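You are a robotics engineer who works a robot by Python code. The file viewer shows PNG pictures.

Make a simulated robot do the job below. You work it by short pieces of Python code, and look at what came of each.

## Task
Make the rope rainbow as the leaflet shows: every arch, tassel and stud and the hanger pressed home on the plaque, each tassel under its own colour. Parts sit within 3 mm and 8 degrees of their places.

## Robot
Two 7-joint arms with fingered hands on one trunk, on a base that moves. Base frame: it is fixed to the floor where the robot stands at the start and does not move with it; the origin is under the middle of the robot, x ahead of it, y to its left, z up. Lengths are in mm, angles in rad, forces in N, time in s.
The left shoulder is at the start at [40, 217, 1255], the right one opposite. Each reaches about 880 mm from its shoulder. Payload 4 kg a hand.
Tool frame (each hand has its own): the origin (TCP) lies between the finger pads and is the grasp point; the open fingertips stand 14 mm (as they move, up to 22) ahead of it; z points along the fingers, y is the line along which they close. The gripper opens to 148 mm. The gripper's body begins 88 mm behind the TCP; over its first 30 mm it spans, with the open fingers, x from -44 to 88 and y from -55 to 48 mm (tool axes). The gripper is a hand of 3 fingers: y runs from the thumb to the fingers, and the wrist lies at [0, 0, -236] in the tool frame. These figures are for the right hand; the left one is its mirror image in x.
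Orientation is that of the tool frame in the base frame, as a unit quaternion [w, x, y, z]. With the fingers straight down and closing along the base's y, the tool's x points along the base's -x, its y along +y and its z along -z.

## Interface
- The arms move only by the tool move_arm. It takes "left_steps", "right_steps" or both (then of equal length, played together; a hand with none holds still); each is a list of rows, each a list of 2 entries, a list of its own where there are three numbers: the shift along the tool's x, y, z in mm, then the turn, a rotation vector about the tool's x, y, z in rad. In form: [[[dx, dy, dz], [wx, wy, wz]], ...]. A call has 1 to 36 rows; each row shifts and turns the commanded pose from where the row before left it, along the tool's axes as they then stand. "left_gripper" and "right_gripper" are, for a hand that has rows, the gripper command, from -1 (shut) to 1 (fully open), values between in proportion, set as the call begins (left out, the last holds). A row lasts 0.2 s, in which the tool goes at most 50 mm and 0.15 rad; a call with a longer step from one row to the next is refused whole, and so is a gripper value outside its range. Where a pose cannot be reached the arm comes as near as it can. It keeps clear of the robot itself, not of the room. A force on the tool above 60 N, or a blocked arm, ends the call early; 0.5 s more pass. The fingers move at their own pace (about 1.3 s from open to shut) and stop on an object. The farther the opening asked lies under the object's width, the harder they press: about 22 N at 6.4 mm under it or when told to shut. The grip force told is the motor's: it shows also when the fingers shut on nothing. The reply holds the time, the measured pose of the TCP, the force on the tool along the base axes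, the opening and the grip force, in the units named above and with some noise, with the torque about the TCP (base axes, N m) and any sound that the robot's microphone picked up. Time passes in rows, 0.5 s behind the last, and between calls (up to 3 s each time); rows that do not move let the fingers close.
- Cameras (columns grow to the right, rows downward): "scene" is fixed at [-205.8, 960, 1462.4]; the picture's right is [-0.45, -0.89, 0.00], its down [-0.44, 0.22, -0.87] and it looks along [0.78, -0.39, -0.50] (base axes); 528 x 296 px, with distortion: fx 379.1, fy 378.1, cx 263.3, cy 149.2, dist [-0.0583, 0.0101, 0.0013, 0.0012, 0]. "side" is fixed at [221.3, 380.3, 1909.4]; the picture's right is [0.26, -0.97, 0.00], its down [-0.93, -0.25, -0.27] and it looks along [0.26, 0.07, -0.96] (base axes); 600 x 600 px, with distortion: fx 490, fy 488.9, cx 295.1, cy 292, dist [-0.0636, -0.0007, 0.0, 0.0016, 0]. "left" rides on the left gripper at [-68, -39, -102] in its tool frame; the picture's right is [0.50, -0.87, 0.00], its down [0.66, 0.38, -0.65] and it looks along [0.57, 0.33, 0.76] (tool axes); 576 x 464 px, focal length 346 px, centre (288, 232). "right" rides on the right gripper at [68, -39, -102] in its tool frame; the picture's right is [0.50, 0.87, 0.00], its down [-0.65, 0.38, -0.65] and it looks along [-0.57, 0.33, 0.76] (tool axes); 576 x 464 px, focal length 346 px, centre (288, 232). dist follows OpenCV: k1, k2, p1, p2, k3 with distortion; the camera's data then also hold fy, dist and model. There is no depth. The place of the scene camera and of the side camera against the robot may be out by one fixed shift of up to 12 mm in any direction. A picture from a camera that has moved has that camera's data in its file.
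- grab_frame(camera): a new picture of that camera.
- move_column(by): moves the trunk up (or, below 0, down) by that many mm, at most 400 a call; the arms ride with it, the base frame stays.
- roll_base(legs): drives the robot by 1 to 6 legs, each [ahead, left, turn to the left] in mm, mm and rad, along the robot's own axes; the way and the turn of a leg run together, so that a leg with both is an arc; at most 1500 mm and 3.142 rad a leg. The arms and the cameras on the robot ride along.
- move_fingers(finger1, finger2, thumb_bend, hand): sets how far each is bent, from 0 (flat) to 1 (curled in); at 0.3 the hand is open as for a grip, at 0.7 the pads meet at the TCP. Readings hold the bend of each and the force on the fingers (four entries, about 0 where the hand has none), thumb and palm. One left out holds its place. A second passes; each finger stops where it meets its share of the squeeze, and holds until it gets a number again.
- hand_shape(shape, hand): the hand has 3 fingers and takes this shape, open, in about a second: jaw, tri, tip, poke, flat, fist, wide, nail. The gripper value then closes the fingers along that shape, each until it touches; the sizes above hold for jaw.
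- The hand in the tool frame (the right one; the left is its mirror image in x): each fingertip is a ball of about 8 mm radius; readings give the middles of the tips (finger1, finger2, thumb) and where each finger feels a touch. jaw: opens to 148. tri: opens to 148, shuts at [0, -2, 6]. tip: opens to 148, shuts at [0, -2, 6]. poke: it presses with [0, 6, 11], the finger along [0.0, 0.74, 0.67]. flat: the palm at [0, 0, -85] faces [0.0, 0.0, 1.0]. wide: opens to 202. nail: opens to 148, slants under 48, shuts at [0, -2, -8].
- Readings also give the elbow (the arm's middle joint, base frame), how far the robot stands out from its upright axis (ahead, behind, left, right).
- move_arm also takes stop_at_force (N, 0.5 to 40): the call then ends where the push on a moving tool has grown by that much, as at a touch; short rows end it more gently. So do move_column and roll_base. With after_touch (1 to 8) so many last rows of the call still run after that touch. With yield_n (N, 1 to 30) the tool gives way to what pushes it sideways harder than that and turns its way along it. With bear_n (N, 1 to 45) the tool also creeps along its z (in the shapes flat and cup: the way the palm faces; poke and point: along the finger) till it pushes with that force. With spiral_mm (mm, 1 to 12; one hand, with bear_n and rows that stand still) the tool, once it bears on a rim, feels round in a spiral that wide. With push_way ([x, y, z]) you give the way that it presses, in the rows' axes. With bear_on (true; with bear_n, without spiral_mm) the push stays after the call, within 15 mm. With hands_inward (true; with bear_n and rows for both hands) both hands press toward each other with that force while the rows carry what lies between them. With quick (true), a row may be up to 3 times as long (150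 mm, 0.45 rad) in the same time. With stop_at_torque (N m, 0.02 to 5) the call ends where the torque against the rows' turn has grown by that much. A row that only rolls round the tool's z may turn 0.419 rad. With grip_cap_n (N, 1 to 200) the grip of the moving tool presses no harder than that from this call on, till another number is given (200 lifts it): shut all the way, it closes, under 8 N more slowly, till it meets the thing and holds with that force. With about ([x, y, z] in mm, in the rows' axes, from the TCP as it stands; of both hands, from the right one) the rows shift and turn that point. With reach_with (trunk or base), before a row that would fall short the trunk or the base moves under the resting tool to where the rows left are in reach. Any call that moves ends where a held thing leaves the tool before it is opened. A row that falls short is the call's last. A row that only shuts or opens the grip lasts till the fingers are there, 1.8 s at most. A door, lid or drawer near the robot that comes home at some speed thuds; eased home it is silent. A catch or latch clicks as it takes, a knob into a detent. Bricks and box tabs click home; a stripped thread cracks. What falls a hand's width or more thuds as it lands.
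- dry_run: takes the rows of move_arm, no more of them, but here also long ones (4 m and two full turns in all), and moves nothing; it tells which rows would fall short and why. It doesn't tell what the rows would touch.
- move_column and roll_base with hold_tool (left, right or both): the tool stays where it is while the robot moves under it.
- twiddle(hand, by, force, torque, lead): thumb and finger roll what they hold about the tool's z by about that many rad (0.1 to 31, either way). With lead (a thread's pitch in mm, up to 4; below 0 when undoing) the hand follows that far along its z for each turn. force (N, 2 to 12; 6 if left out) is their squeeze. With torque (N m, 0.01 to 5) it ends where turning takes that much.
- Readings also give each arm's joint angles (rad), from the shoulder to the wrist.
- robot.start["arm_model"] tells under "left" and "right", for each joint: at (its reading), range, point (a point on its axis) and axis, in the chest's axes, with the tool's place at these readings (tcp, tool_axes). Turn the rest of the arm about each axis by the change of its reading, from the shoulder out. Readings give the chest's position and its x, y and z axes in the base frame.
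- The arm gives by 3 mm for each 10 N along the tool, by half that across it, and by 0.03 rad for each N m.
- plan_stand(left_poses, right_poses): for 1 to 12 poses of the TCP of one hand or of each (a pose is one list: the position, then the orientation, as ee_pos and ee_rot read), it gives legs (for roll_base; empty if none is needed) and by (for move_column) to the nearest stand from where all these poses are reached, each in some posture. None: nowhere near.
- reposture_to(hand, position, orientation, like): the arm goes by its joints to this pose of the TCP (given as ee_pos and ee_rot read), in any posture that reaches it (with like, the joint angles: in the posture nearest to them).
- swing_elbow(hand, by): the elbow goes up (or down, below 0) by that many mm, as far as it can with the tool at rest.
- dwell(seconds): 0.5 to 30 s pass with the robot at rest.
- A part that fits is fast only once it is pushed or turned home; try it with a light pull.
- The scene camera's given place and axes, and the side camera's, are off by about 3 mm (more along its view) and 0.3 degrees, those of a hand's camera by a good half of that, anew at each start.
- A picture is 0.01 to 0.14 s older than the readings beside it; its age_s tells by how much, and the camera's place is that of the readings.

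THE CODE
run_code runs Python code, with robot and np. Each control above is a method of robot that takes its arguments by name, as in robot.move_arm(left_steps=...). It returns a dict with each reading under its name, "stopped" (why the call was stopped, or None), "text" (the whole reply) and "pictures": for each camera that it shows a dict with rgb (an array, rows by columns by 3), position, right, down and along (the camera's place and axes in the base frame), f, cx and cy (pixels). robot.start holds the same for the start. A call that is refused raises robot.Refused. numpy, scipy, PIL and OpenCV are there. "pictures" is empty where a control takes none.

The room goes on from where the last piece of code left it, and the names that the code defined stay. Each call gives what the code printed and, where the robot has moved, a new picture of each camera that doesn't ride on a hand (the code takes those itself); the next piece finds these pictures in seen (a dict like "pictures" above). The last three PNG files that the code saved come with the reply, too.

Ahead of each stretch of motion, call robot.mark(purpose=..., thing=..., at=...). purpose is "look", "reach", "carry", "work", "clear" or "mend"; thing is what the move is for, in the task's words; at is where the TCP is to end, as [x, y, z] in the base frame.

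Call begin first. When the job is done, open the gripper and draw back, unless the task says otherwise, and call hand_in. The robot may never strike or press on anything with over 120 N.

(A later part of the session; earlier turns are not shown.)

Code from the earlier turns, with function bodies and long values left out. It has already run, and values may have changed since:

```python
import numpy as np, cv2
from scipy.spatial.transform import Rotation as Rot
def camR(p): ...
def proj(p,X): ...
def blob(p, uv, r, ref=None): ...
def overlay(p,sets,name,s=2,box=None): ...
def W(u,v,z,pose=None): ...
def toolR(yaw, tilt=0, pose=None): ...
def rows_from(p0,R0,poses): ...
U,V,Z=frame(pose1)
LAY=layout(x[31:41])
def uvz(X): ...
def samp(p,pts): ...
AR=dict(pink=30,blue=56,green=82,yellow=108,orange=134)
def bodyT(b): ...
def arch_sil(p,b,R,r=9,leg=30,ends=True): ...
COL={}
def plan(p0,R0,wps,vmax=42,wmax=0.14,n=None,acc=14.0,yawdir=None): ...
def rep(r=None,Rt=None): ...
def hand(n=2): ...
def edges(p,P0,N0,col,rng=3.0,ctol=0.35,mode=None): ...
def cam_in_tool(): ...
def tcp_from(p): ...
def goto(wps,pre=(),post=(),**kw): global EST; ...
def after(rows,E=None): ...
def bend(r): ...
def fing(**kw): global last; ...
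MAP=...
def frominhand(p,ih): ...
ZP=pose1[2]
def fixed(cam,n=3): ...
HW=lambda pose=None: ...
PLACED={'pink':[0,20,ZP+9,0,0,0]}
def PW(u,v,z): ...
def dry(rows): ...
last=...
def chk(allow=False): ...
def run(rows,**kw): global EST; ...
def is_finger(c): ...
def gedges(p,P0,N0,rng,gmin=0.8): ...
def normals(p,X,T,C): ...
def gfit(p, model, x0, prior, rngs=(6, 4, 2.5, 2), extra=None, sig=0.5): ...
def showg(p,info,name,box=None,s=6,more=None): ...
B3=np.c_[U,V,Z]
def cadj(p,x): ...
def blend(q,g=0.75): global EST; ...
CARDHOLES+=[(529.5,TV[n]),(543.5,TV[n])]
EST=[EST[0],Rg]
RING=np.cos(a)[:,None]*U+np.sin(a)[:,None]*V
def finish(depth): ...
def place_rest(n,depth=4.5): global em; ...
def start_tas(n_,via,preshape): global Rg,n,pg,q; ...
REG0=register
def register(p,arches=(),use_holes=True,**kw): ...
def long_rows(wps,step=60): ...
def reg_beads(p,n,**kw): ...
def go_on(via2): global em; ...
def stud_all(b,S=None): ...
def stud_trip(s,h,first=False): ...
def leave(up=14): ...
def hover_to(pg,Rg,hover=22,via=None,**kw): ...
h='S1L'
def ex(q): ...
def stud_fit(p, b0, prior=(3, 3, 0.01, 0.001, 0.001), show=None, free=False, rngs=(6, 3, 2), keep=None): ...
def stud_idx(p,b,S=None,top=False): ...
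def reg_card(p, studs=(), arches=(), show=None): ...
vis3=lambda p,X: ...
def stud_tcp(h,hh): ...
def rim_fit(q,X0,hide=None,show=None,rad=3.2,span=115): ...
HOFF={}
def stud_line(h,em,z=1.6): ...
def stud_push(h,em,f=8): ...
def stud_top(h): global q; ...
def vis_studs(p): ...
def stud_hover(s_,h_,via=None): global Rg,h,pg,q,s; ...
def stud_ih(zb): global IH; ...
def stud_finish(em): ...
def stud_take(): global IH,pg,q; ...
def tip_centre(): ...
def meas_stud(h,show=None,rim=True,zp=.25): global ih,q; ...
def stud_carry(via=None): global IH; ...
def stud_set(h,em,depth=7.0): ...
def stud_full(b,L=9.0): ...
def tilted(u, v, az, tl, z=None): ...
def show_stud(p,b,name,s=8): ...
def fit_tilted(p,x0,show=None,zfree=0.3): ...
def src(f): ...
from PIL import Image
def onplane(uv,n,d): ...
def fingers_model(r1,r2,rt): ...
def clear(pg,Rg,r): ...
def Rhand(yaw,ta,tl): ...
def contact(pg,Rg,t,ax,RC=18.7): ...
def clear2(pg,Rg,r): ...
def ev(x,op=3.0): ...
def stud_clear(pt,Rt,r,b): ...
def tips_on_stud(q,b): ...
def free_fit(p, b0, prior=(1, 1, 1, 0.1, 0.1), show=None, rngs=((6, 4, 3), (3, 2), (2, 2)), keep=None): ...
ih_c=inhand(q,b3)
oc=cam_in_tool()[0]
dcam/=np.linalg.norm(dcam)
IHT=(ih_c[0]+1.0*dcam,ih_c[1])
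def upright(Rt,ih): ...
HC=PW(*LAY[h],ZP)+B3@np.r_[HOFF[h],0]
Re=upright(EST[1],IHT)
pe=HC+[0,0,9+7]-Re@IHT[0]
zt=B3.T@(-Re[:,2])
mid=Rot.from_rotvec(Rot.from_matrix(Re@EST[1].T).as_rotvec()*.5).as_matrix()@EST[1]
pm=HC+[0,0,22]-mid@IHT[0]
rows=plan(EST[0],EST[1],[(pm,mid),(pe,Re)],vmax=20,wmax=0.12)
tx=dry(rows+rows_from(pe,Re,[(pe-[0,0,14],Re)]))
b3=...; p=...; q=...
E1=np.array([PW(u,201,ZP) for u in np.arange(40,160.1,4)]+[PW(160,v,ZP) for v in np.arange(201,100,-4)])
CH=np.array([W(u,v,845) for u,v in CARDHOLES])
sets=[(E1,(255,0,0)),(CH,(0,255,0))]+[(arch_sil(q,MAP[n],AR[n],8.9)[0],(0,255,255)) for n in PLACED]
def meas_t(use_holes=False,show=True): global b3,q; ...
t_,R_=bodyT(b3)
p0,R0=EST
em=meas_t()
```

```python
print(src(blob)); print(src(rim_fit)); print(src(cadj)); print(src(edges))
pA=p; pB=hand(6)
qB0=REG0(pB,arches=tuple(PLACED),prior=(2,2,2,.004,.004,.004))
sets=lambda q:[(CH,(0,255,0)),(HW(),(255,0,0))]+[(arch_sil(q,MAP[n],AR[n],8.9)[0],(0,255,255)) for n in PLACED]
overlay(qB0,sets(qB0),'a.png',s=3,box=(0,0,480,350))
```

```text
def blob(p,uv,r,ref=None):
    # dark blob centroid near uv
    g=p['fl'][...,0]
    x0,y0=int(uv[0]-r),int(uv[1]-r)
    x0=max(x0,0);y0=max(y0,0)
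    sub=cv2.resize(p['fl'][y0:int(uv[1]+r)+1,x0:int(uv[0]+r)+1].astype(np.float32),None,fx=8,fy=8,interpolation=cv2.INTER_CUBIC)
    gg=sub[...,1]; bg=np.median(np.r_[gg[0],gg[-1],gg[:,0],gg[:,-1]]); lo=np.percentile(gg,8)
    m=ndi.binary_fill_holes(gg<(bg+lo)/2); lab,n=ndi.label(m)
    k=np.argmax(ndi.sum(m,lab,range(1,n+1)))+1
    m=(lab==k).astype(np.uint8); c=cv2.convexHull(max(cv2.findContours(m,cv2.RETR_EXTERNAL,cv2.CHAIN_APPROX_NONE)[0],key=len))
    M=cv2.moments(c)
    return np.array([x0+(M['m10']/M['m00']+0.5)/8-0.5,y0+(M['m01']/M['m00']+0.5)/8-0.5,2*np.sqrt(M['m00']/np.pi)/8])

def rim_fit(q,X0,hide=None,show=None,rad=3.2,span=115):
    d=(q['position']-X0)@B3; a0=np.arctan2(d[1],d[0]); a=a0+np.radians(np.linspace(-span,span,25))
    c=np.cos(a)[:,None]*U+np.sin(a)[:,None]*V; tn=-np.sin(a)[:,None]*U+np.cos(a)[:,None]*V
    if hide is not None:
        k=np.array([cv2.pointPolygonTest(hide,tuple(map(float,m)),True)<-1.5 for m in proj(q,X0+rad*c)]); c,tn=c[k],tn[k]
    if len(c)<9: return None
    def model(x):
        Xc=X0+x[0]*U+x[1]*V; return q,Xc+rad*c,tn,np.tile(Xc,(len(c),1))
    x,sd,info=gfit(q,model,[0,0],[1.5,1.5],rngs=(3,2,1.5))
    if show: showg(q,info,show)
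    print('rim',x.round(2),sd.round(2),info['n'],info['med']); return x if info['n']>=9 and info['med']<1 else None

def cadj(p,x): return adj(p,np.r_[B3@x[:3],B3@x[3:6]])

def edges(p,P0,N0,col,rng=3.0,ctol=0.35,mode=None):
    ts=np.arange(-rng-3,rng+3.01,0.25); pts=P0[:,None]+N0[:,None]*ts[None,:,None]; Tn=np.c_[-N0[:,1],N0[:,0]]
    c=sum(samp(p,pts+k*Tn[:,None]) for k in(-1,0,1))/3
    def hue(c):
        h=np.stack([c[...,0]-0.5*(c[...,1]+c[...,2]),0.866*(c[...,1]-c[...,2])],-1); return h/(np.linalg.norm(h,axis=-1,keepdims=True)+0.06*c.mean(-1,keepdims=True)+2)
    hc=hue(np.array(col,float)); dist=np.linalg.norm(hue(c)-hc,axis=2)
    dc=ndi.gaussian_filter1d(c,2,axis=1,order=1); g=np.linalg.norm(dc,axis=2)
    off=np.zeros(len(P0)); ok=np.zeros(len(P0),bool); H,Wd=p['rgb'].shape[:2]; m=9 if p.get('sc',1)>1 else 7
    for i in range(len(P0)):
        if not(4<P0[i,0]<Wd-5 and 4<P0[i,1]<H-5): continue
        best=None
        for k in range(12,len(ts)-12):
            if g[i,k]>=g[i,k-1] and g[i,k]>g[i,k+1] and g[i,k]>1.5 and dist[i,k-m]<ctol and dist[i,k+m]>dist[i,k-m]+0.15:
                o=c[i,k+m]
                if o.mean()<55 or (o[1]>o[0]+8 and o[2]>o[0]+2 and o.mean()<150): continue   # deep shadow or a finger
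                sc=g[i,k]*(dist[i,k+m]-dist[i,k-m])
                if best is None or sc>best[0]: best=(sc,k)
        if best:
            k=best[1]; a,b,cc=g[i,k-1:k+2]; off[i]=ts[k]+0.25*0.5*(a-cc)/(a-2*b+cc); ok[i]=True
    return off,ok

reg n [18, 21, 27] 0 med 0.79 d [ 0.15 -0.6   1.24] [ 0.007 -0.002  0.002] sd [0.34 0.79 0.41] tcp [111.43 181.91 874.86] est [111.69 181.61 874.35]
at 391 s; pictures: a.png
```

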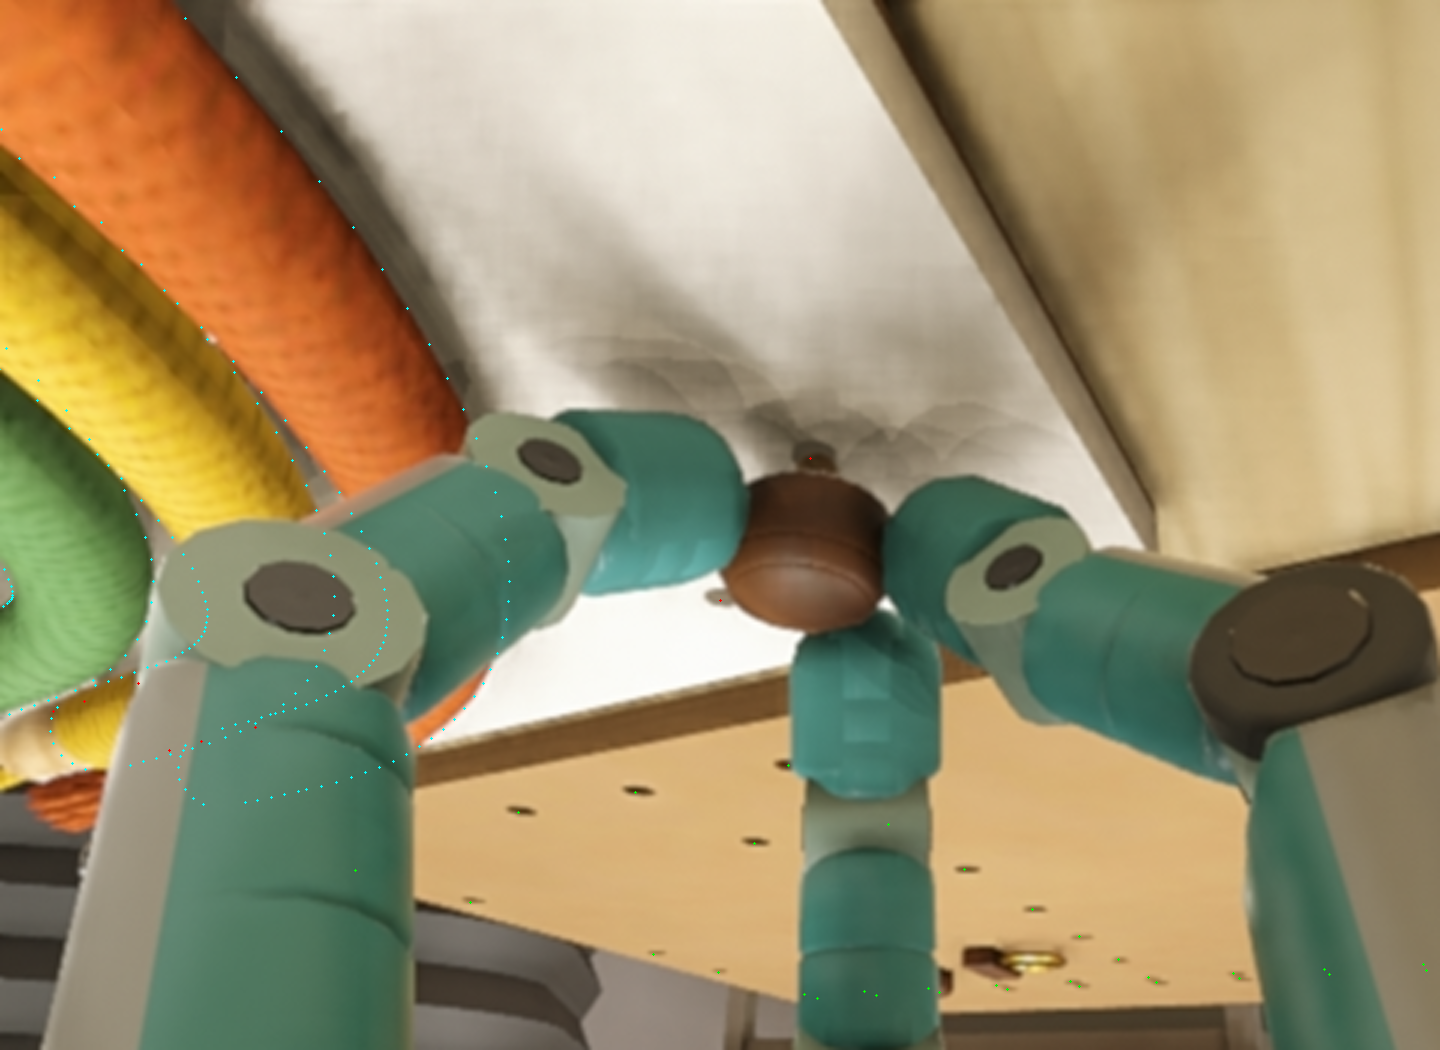

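```python
def reg_slant(p,q0,rims,arches=('orange','yellow','green'),wa=0.35,show=None):
    # card holes
    uv=proj(q0,CH); obs=[]
    for X,m in zip(CH,uv):
        if not(140<m[0]<400 and 250<m[1]<318) or 255<m[0]<320 or is_finger(samp(p,np.array([m]))).any(): continue
        b=blob(p,m,7)
        if np.hypot(*(b[:2]-m))<3: obs.append((X,b[:2]))
    XO=np.array([o[0] for o in obs]); UO=np.array([o[1] for o in obs]); sg=np.hypot(0.3,0.5*346/np.linalg.norm(XO-p['position'],axis=1))[:,None]*[1,.6]
    Xs=[];Ts=[];Cs=[]
    hull=cv2.convexHull(proj(p,stud_all(frominhand(p,IHT))[0]).astype(np.float32))
    for n,span in rims:
        X0=PW(*LAY[n],ZP)+B3@np.r_[HOFF.get(n,[0,0]),0]; d=(q0['position']-X0)@B3; a=np.arctan2(d[1],d[0])+np.radians(np.linspace(-span,span,25))
        c=np.cos(a)[:,None]*U+np.sin(a)[:,None]*V; tn=-np.sin(a)[:,None]*U+np.cos(a)[:,None]*V
        k=np.array([cv2.pointPolygonTest(hull,tuple(map(float,m)),True)<-2 for m in proj(q0,X0+3.15*c)])
        Xs.append(X0+3.15*c[k]);Ts.append(tn[k]);Cs.append(np.tile(X0,(k.sum(),1)))
    Xs,Ts,Cs=map(np.concatenate,(Xs,Ts,Cs)); ao=[]
    for n in arches:
        X,T,C=arch_sil(q0,MAP[n],AR[n],8.9); P0,N=normals(q0,X,T,C); off,ok=edges(q0,P0,N,COL[n],4); ok&=((X-q0['position'])@camR(q0)[2])>20
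        ao.append((X[ok],(P0+N*off[:,None])[ok],N[ok]))
    base=dict(p); x0=np.r_[(q0['position']-p['position'])@B3,0,0,0]
    def ex(x):
        r=cadj(p,x+x0); return np.r_[((proj(r,XO)-UO)/sg).ravel(),np.concatenate([wa*((proj(r,X)-E)*N).sum(1) for X,E,N in ao])]
    x,sd,info=gfit(p,lambda x:(cadj(p,x+x0),Xs,Ts,Cs),np.zeros(6),[2.5,2.5,2.5,.004,.004,.004],rngs=(3,2,1.5),extra=ex,sig=0.6)
    r=cadj(p,x+x0); print(len(obs),'card res',(proj(r,XO)-UO).round(1).ravel(),'\narch',[np.median(((proj(r,X)-E)*N).sum(1)).round(2) for X,E,N in ao],'rot',x[3:].round(4),'sd',sd[:3].round(2),info['n'],info['med'],'tcp',uvz(tcp_from(r)[0]).round(2))
    if show: showg(r,info,show)
    return r
print(list(PLACED))
qA=reg_slant(pA,REG0(pA,arches=tuple(PLACED),use_holes=True),[('S1R',180)],show='a.png')
qB=reg_slant(pB,REG0(pB,arches=tuple(PLACED)),[('S1R',75),('S2R',180)],show='b.png')
for r in(qA,qB):
    bb=free_fit(r,frominhand(r,IHT),prior=(.25,.25,.25,.03,.03)); t_,R_=bodyT(bb); print('peg err',(uvz(t_-9*R_[:,2])-uvz(HC)).round(2))
show_stud(qB,bb,'c.png')
```

```text
['pink', 'blue', 'green', 'yellow', 'orange']
reg n [18, 14, 20] 1 med 0.43 d [ 2.29 -0.58  0.38] [-0.    -0.002 -0.003] sd [0.19 0.29 0.19] tcp [115.03 178.65 877.79] est [111.69 181.61 874.35]
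6 card res [ 0.1  0.  -0.  -0.1  0.1 -0.  -0.1  0.  -0.3  0.   0.4  0.2] 
arch [np.float64(-0.07), np.float64(-0.35), np.float64(-0.33)] rot [-0.001 -0.002  0.   ] sd [0.25 0.25 0.36] 25 0.13 tcp [114.62 179.25 878.07]
reg n [18, 20, 26] 0 med 0.81 d [ 0.6  -0.51  0.7 ] [ 0.002 -0.     0.001] sd [0.27 0.46 0.34] tcp [111.72 181.65 874.4 ] est [111.69 181.61 874.35]
5 card res [ 0.1 -0.2  0.2 -0.2 -0.  -0.1 -0.2 -0.1  0.4  0.2] 
arch [np.float64(0.13), np.float64(0.51), np.float64(0.19)] rot [ 0.002 -0.002 -0.002] sd [0.3  0.27 0.37] 40 0.22 tcp [111.98 181.41 874.6 ]
stud [109.05 172.78 863.35] az 286.0 tilt 1.9 d [-0.06 -0.01 -0.42  0.03  0.01] sd [0.205 0.177 0.153 0.014 0.014] 31 0.24
peg err [ 1.36 -0.97  6.18]
stud [106.46 174.95 859.89] az 284.0 tilt 1.9 d [-0.03  0.02 -0.41  0.03  0.01] sd [0.201 0.176 0.151 0.014 0.014] 32 0.27
peg err [-1.22  1.21  2.72]
at 391 s; pictures: a.png, b.png, c.png
```

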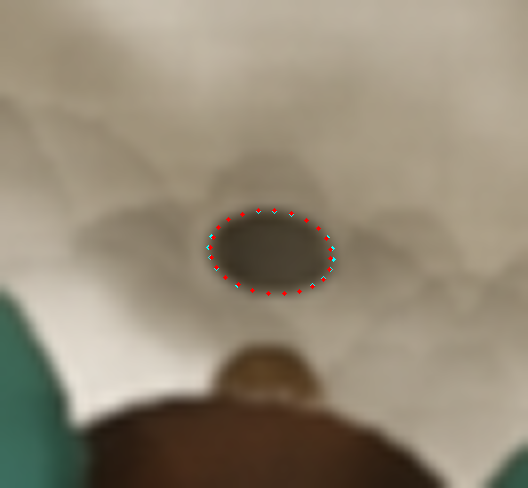

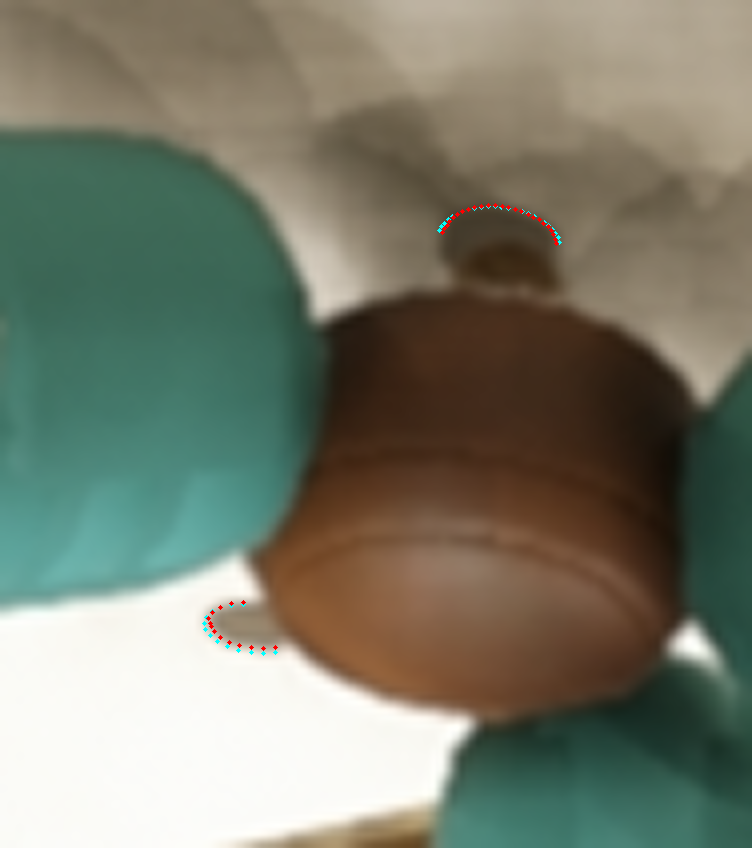

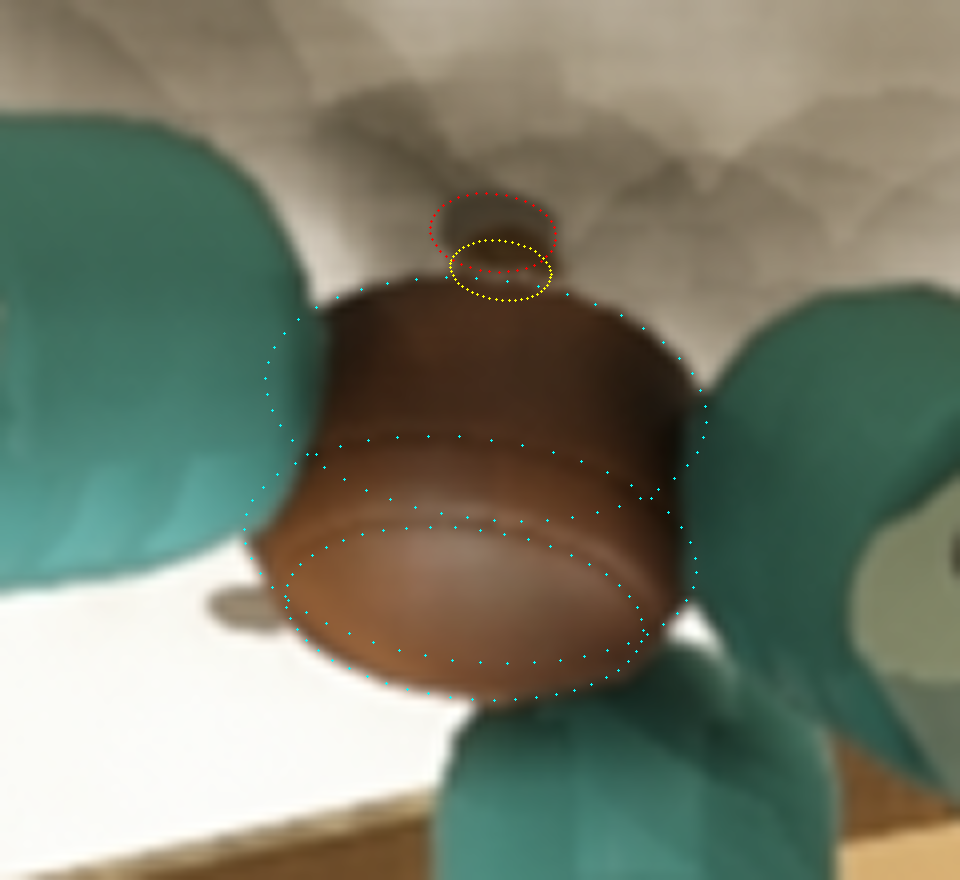

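```python
blend(qB,1.0); p0,R0=EST; c=np.array([0.85,-0.85,0])
goto([(p0+B3@(c+[0,0,-1.2]),R0),(p0+B3@(c+[0,0,-2.7-6.0]),R0)],n=5,stop_at_force=2.5); rep()
pC=hand(6); qC=reg_slant(pC,REG0(pC,arches=tuple(PLACED)),[('S2R',180)],show='a.png')
bb=free_fit(qC,frominhand(qC,IHT),prior=(.4,.4,.4,.06,.06)); t_,R_=bodyT(bb); print('peg err',(uvz(t_-9*R_[:,2])-uvz(HC)).round(2)); tips_on_stud(qC,bb)
show_stud(qC,bb,'c.png')
```

```text
t 392.8 stop stopped in row 5 (left hand): the force on the tool changed by as much as was asked; the commanded pose now lies on the row's line, as far along as the tool got uvz [111.39 182.23 870.2 ] F [-0.3  0.2  0.8] M [-0.02  0.03  0.02] gap 17.2 grip 4.5 
    left_bend: [0.6, 0.69, 0.69]
    left_finger forces: [4.1, 2.7, 0.1, 0.0, 2.2, 0.0]
    left_fingertips: [[-21.7, 13.3, 6.0], [8.7, 5.4, 6.5], [0.7, -9.6, 5.8]]
    left_touch: [[-17.3, 11.3, 7.1], [2.7, 4.7, 7.5], [-3.7, -5.0, 6.8]]
    left_joint angles: [0.805, 1.501, -1.316, 1.157, -1.417, 1.511, -0.337]
    left joints allow a turn about the tool's z of: [2.618, -3.316]
    stopped in row 5 (left hand): the force on the tool changed by as much as was asked; the commanded pose now lies on the row's line, as far along as the tool got
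reg n [16, 18, 27] 0 med 0.55 d [0.62 0.55 0.54] [ 0.001 -0.     0.001] sd [0.25 0.45 0.32] tcp [112.54 181.33 871.11] est [111.39 182.23 870.2 ]
5 card res [ 0.1 -0.2  0.3 -0.1 -0.  -0.  -0.3 -0.2  0.4  0.1] 
arch [np.float64(0.12), np.float64(-0.25), np.float64(-0.52)] rot [ 0.003  0.001 -0.001] sd [0.37 0.5  0.44] 25 0.31 tcp [113.09 180.86 871.14]
stud [107.5  174.27 856.84] az 301.0 tilt 3.3 d [-0.08 -0.11  0.    0.05  0.03] sd [0.282 0.256 0.207 0.016 0.016] 29 0.22
peg err [-0.37  0.68 -0.32]
tips: radial [15.9 15.4 17. ] height [ 4.8 13.1  6.4] over plaque [ 5.4 13.3  7.6]
at 393 s; pictures: scene, side, a.png, c.png
```

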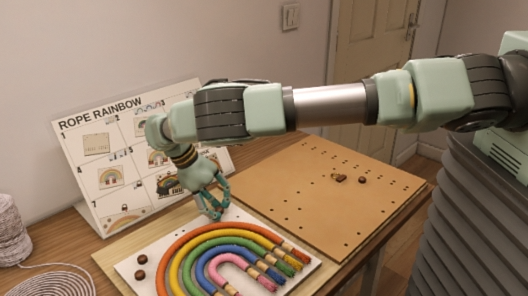

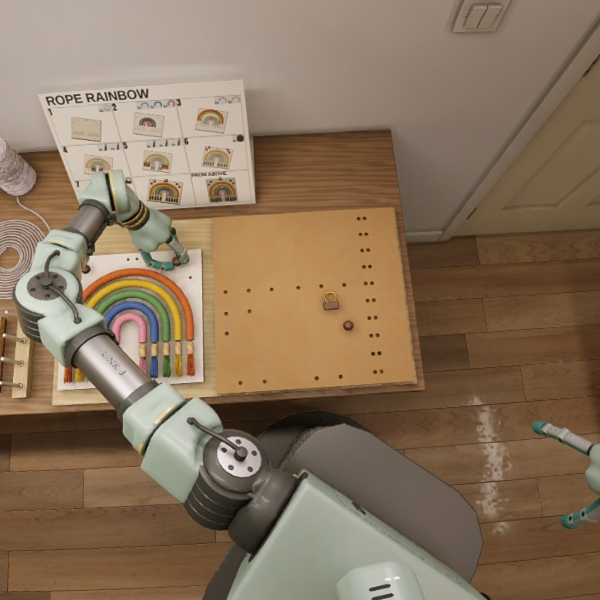

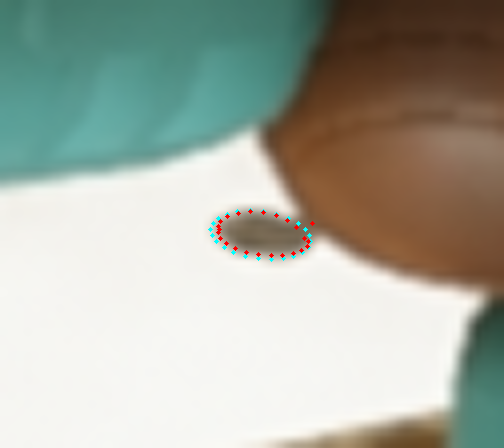

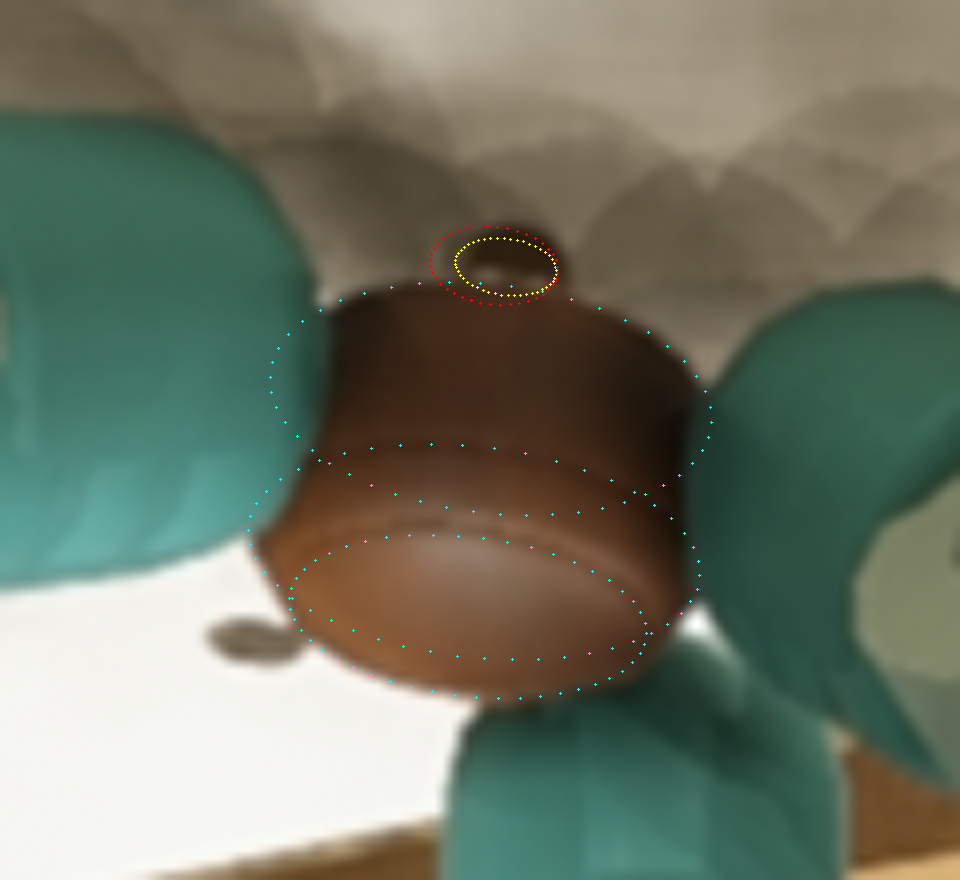

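```python
def zoom(p,c,r=22,s=16,g=2.2,sets=(),q=None):
    a=p['fl'][int(c[1])-r:int(c[1])+r,int(c[0])-r:int(c[0])+r].astype(np.float32); a=cv2.resize(a,None,fx=s,fy=s,interpolation=cv2.INTER_CUBIC)
    a=np.clip(a*g,0,255).astype(np.uint8).copy()
    for X,col in sets:
        for m in proj(q,X): cv2.circle(a,(int(round((m[0]-int(c[0])+r+.5)*s-.5)),int(round((m[1]-int(c[1])+r+.5)*s-.5))),1,col,-1)
    return a
c0=proj(qC,HC)[0]
ims=[zoom(P_,c0,r=20,s=12,g=g_,sets=[(HC+3.2*RING,(255,0,0))],q=Q_) for P_,Q_,g_ in((pA,qA,1.3),(pB,qB,1.8),(pC,qC,2.2))]
Image.fromarray(np.hstack(ims)).save('a.png')
d=(qC['position']-HC)@B3; print('cam az',np.degrees(np.arctan2(d[1],d[0])),'el',np.degrees(np.arctan2(d[2],np.hypot(*d[:2]))),np.linalg.norm(d))
print(last['text'])
```

```text
cam az 144.46709350540112 el 36.46581077956897 141.58463783364508
clock: 392.8
left_ee_pos: [507.7, 723.3, 870.2]
left_ee_rot: [0.204, 0.797, -0.565, 0.068]
left_contact_force: [0.1, 0.4, 0.8]
left_moment: [0.02, 0.03, 0.02]
left_finger_gap: 17.2
left_grip_force: 4.5
left_shape: fingers
left_bend: [0.6, 0.69, 0.69]
left_finger forces: [4.1, 2.7, 0.1, 0.0, 2.2, 0.0]
left_fingertips: [[-21.7, 13.3, 6.0], [8.7, 5.4, 6.5], [0.7, -9.6, 5.8]]
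left_touch: [[-17.3, 11.3, 7.1], [2.7, 4.7, 7.5], [-3.7, -5.0, 6.8]]
left_joint angles: [0.805, 1.501, -1.316, 1.157, -1.417, 1.511, -0.337]
left_elbow: [291.3, 766.0, 1212.3]
right_ee_pos: [272.0, -74.4, 1115.5]
right_ee_rot: [-0.001, -0.233, 0.973, 0.001]
right_contact_force: [-0.1, 0.3, 0.0]
right_moment: [0.03, 0.01, 0.02]
right_finger_gap: 147.9
right_grip_force: 0.1
right_shape: jaw
right_bend: [0.3, 0.3, 0.3]
right_finger forces: [0.0, 0.1, 0.1, 0.0, 0.0, 0.0]
right_fingertips: [[71.0, 41.3, 5.7], [-71.4, 40.4, 6.9], [0.4, -81.5, 6.4]]
right_joint angles: [1.92, 0.951, -1.564, 2.346, -1.885, 2.002, 1.524]
right_elbow: [116.5, -308.7, 1325.7]
left joints allow a turn about the tool's z of: [2.618, -3.316]
trunk travel left (down, up): [-414.0, 92.0]
robot x, y, heading: [20.2, 244.9, -0.324]
stands out: [410.0, 276.0, 758.0, 558.0]
chest position: [26.8, 249.0, 1242.9]
chest axes: [[0.9482, -0.3177, -0.0031], [0.3177, 0.9482, -0.0014], [0.0034, 0.0004, 1.0]]
stopped in row 5 (left hand): the force on the tool changed by as much as was asked; the commanded pose now lies on the row's line, as far along as the tool got
at 393 s; pictures: a.png
```

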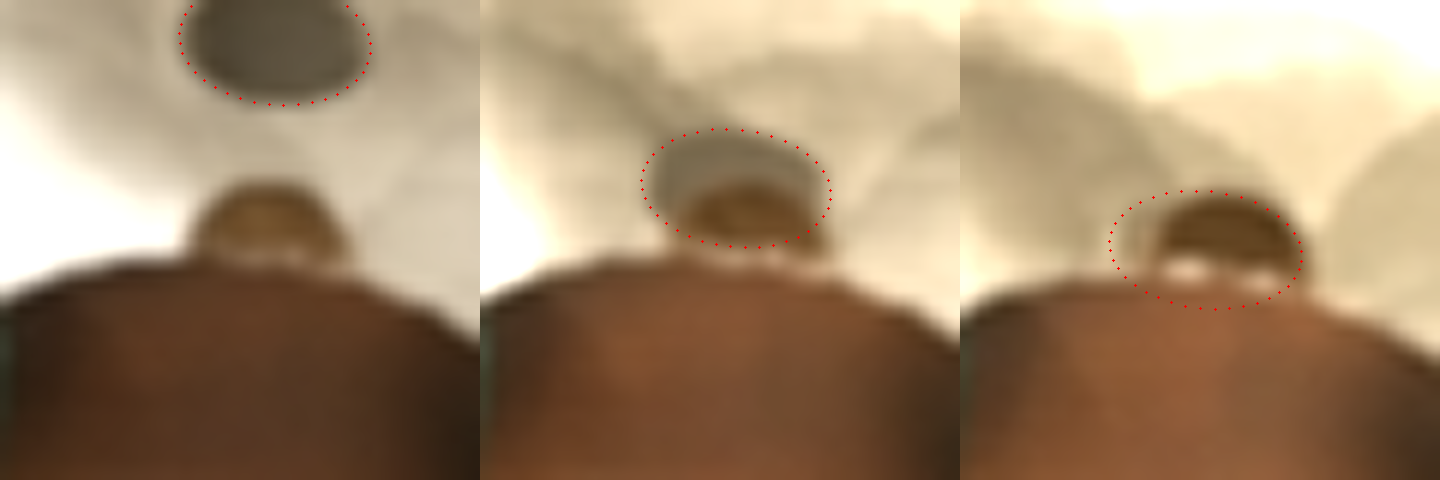

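```python
blend(qC,1.0); p0,R0=EST; c=np.array([0.55,-1.4,0])
goto([(p0+B3@(c+[0,0,0.5]),R0),(p0+B3@(c+[0,0,-6.0]),R0)],n=6,stop_at_force=2.5); rep()
pD=hand(6); qD=reg_slant(pD,REG0(pD,arches=tuple(PLACED)),[('S2R',180)])
bb=free_fit(qD,frominhand(qD,IHT),prior=(.4,.4,.4,.06,.06)); t_,R_=bodyT(bb); print('peg err',(uvz(t_-9*R_[:,2])-uvz(HC)).round(2)); tips_on_stud(qD,bb)
show_stud(qD,bb,'c.png')
```

```text
t 394.8 stop stopped in row 6 (left hand): the force on the tool changed by as much as was asked; the commanded pose now lies on the row's line, as far along as the tool got uvz [112.35 180.1  865.8 ] F [-0.  -0.3  0.3] M [ 0.02  0.02 -0.01] gap 17.2 grip 4.9 
    left_bend: [0.6, 0.69, 0.69]
    left_finger forces: [4.4, 1.7, 0.1, 0.1, 2.6, 0.1]
    left_fingertips: [[-21.7, 13.3, 6.0], [8.9, 5.7, 5.0], [0.7, -9.6, 5.8]]
    left_touch: [[-17.5, 10.1, 8.6], [2.9, 3.8, 6.9], [-3.2, -5.2, 7.1]]
    left_joint angles: [0.794, 1.501, -1.319, 1.162, -1.405, 1.494, -0.332]
    left joints allow a turn about the tool's z of: [2.618, -3.316]
    stopped in row 6 (left hand): the force on the tool changed by as much as was asked; the commanded pose now lies on the row's line, as far along as the tool got
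reg n [15, 17, 26] 0 med 0.59 d [ 1.32 -0.91  0.96] [ 0.002 -0.     0.001] sd [0.25 0.45 0.29] tcp [113.09 179.48 867.01] est [112.35 180.1  865.8 ]
5 card res [ 0.3 -0.1  0.2 -0.2 -0.1 -0.1 -0.2 -0.1  0.5  0.2] 
arch [np.float64(0.12), np.float64(-0.69), np.float64(-0.93)] rot [ 0.002  0.    -0.001] sd [0.36 0.46 0.41] 25 0.32 tcp [113.91 178.67 866.86]
stud [108.61 172.49 852.25] az 318.0 tilt 4.7 d [ 0.23  0.31 -0.33  0.05  0.06] sd [0.342 0.31  0.257 0.016 0.015] 32 0.3
peg err [ 0.46 -1.04 -4.9 ]
tips: radial [16.5 14.3 16.5] height [ 4.8 15.4  6.9] over plaque [ 1.2 10.5  3.3]
at 395 s; pictures: scene, side, c.png
```

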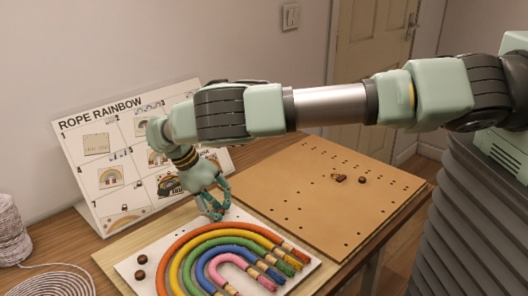

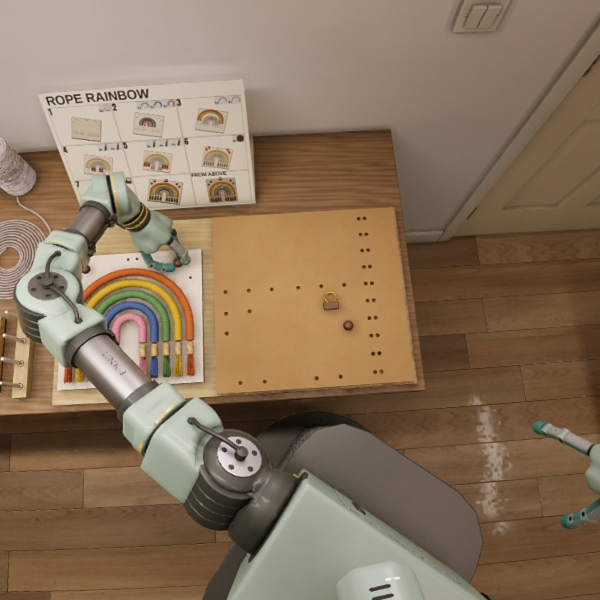

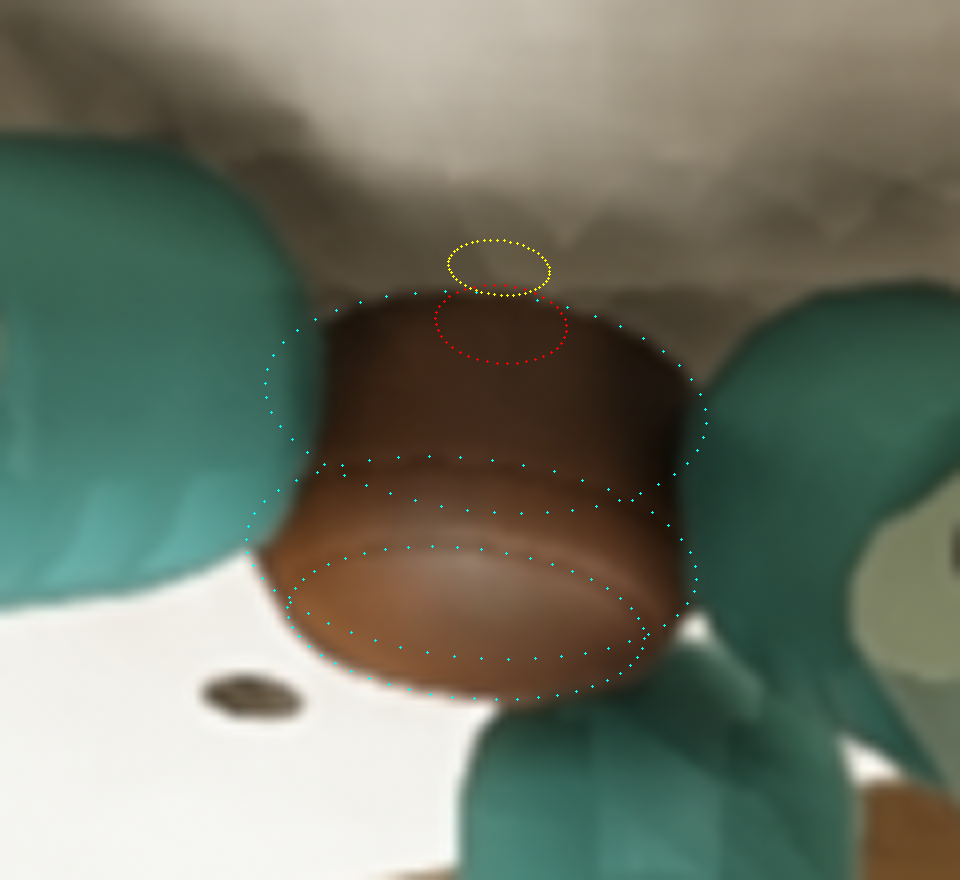

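```python
blend(qD,1.0)
fing(finger1=bend(28.5),finger2=bend(14.5),thumb_bend=bend(14)); rep()
pD=hand(6); qD=reg_slant(pD,REG0(pD,arches=tuple(PLACED)),[('S2R',180)])
bb=free_fit(qD,np.r_[uvz(HC)+[0,0,2],0,0,0],prior=(.6,.6,2,.1,.1),show='a.png'); t_,R_=bodyT(bb); print('peg err',(uvz(t_-9*R_[:,2])-uvz(HC)).round(2)); tips_on_stud(qD,bb)
show_stud(qD,bb,'c.png')
```

```text
t 396.2 stop None uvz [111.46 179.67 867.2 ] F [0.1 0.1 2.2] M [-0.07  0.08 -0.01] gap 24.7 grip 1.5 
    left_mean force: [0.15, -0.16, 1.18]
    left_bend: [0.58, 0.66, 0.66]
    left_finger forces: [2.5, 0.0, 0.0, 0.1, 0.0, 0.0]
    left_fingertips: [[-25.1, 15.4, 6.3], [12.5, 6.3, 6.7], [-0.1, -15.7, 7.1]]
    left_touch: [[-26.9, 11.4, 16.1], -, -]
    left_joint angles: [0.796, 1.501, -1.318, 1.161, -1.407, 1.496, -0.332]
reg n [13, 16, 25] 0 med 0.51 d [ 1.44 -1.62  1.53] [ 0.002 -0.     0.001] sd [0.25 0.48 0.3 ] tcp [113.71 178.58 867.52] est [113.91 178.67 866.86]
5 card res [ 0.2 -0.   0.3 -0.1 -0.2 -0.  -0.4 -0.1  0.3  0.1] 
arch [np.float64(0.04), np.float64(0.04), np.float64(-0.57)] rot [ 0.002 -0.002  0.   ] sd [0.38 0.5  0.45] 25 0.33 tcp [114.11 178.15 867.49]
stud [109.29 172.29 847.7 ] az 139.0 tilt 1.1 d [ 1.68 -1.74 -2.48 -0.01 -0.01] sd [0.477 0.337 0.328 0.017 0.017] 52 0.3
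peg err [ 1.82 -1.86 -9.48]
tips: radial [20.8 19.  20.8] height [ 9.4 19.2  9.6] over plaque [ 0.9 11.   1. ]
at 396 s; pictures: scene, side, a.png, c.png
```

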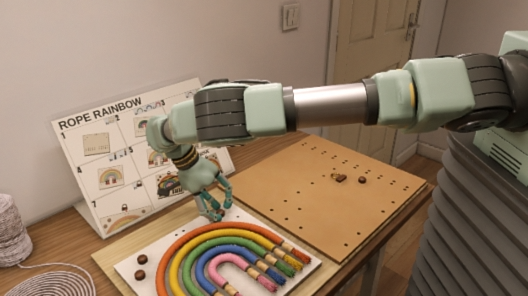

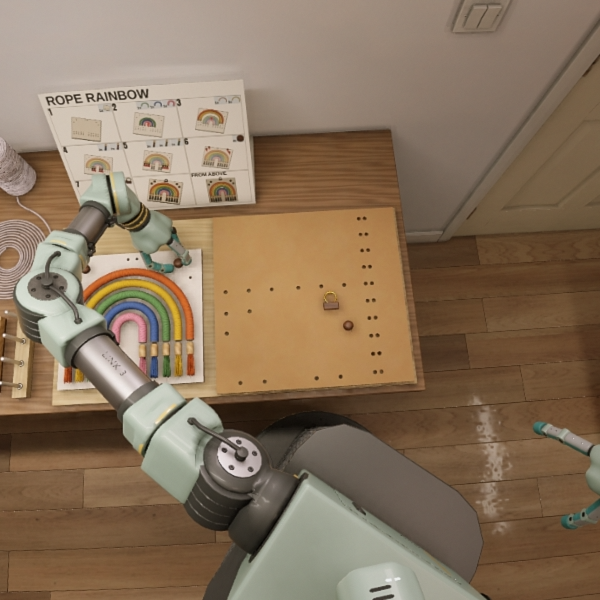

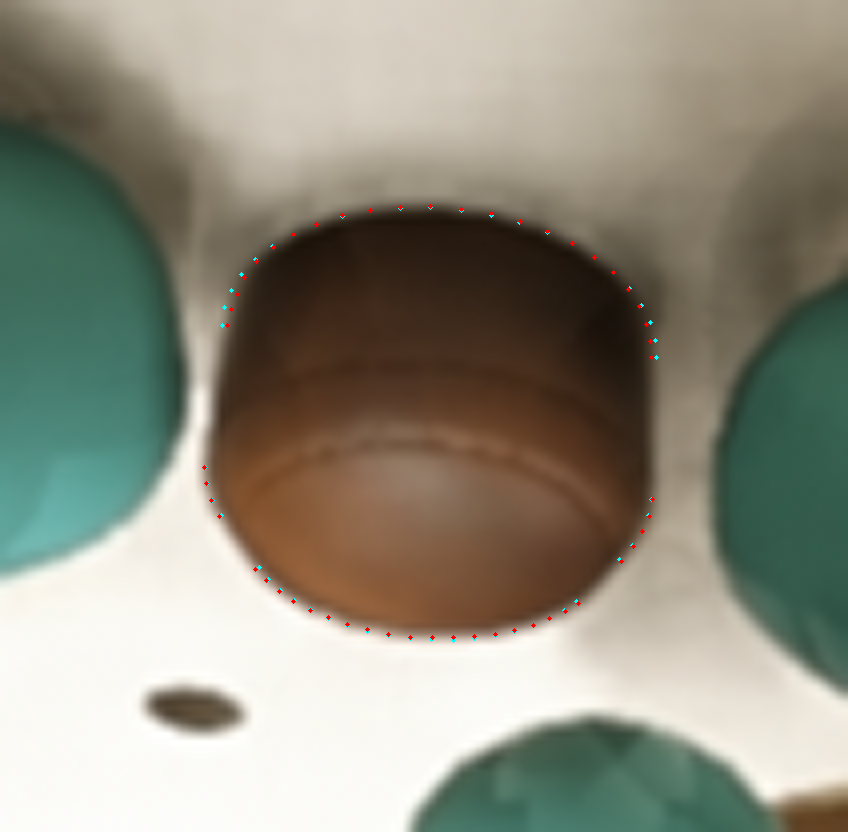

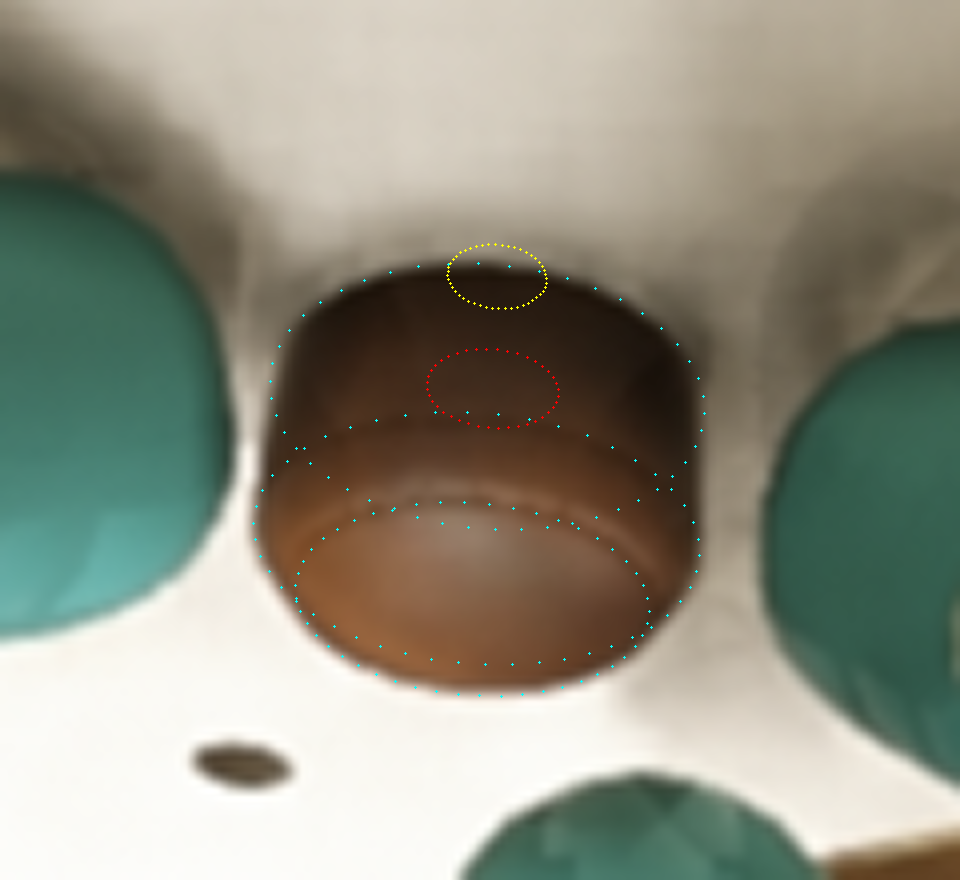

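```python
blend(qD,1.0); Rv=toolR(240); p0,R0=EST
robot.mark(purpose='work',thing='stud',at=[float(a) for a in HC+[0,0,26]])
def stud_clear2(pt,Rt,r): return stud_clear(pt,Rt,r,np.r_[uvz(HC),0,0,0])
wps=[(p0+[0,0,12],R0),(HC+B3@[2,2,37],Rot.from_rotvec(Rot.from_matrix(Rv@R0.T).as_rotvec()*.45).as_matrix()@R0),(HC+[0,0,33],Rv)]
rows=plan(p0,R0,wps,vmax=14,wmax=0.13)
for k in range(len(rows)):
    E=after(rows[:k+1]); print(uvz(E[0]).round(1),np.round(clear2(*E,(29,14,15.5)),1),stud_clear2(*E,(29,14,15.5)).round(1))
run(rows); rep()
p=hand(3); q=REG0(p,arches=tuple(PLACED),use_holes=True); blend(q,0.9)
b=stud_fit(q,np.r_[uvz(HC),0,0,0],prior=(1,1,.3,.01,.01),rngs=(4,3,2),show='a.png'); print('seat off',(b[:3]-uvz(HC)).round(2))
overlay(q,[(HW(),(0,255,0))],'c.png',s=2)
```

```text
[114.1 178.2 874.3] [9.6 7.2] 1.6
[113.9 178.1 880.9] [14.6 13.9] 5.5
[111.8 177.2 884. ] [17.3 17.3] 8.9
[109.7 176.1 885.2] [18.5 19.1] 10.0
[108.7 175.3 884.9] [19.8 19.7] 10.1
[108.  174.6 883.7] [21.  19.7] 9.3
[107.7 174.2 882.2] [21.8 19. ] 8.1
[107.6 174.  881.2] [22.2 18.5] 6.8
t 398.6 stop None uvz [106.82 175.97 879.5 ] F [-0.3  0.2 -0.5] M [0.   0.   0.02] gap 25.7 grip 0.0 
    left_bend: [0.58, 0.66, 0.66]
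    left_finger forces: [0.0, 0.1, 0.0, 0.1, 0.0, 0.1]
    left_fingertips: [[-27.7, 15.4, 6.1], [13.5, 7.6, 6.0], [-0.1, -15.7, 7.1]]
    left_joint angles: [0.806, 1.635, -1.285, 1.667, -1.929, 1.281, -0.19]
    left joints allow a turn about the tool's z of: [2.793, -3.142]
reg n [1, 2, 31, 39, 78] 0 med 0.26 d [-0.83 -1.02  0.37] [-0.    -0.001 -0.   ] sd [0.22 0.41 0.38] tcp [106.6 175.  880.9] est [107.61 174.03 881.18]
stud [108.076 173.429 848.313  -0.001   0.   ]  sd [0.098 0.166 0.274 0.01  0.009] 43 0.22
seat off [ 0.47 -0.6   0.14]
at 399 s; pictures: scene, side, a.png, c.png
```

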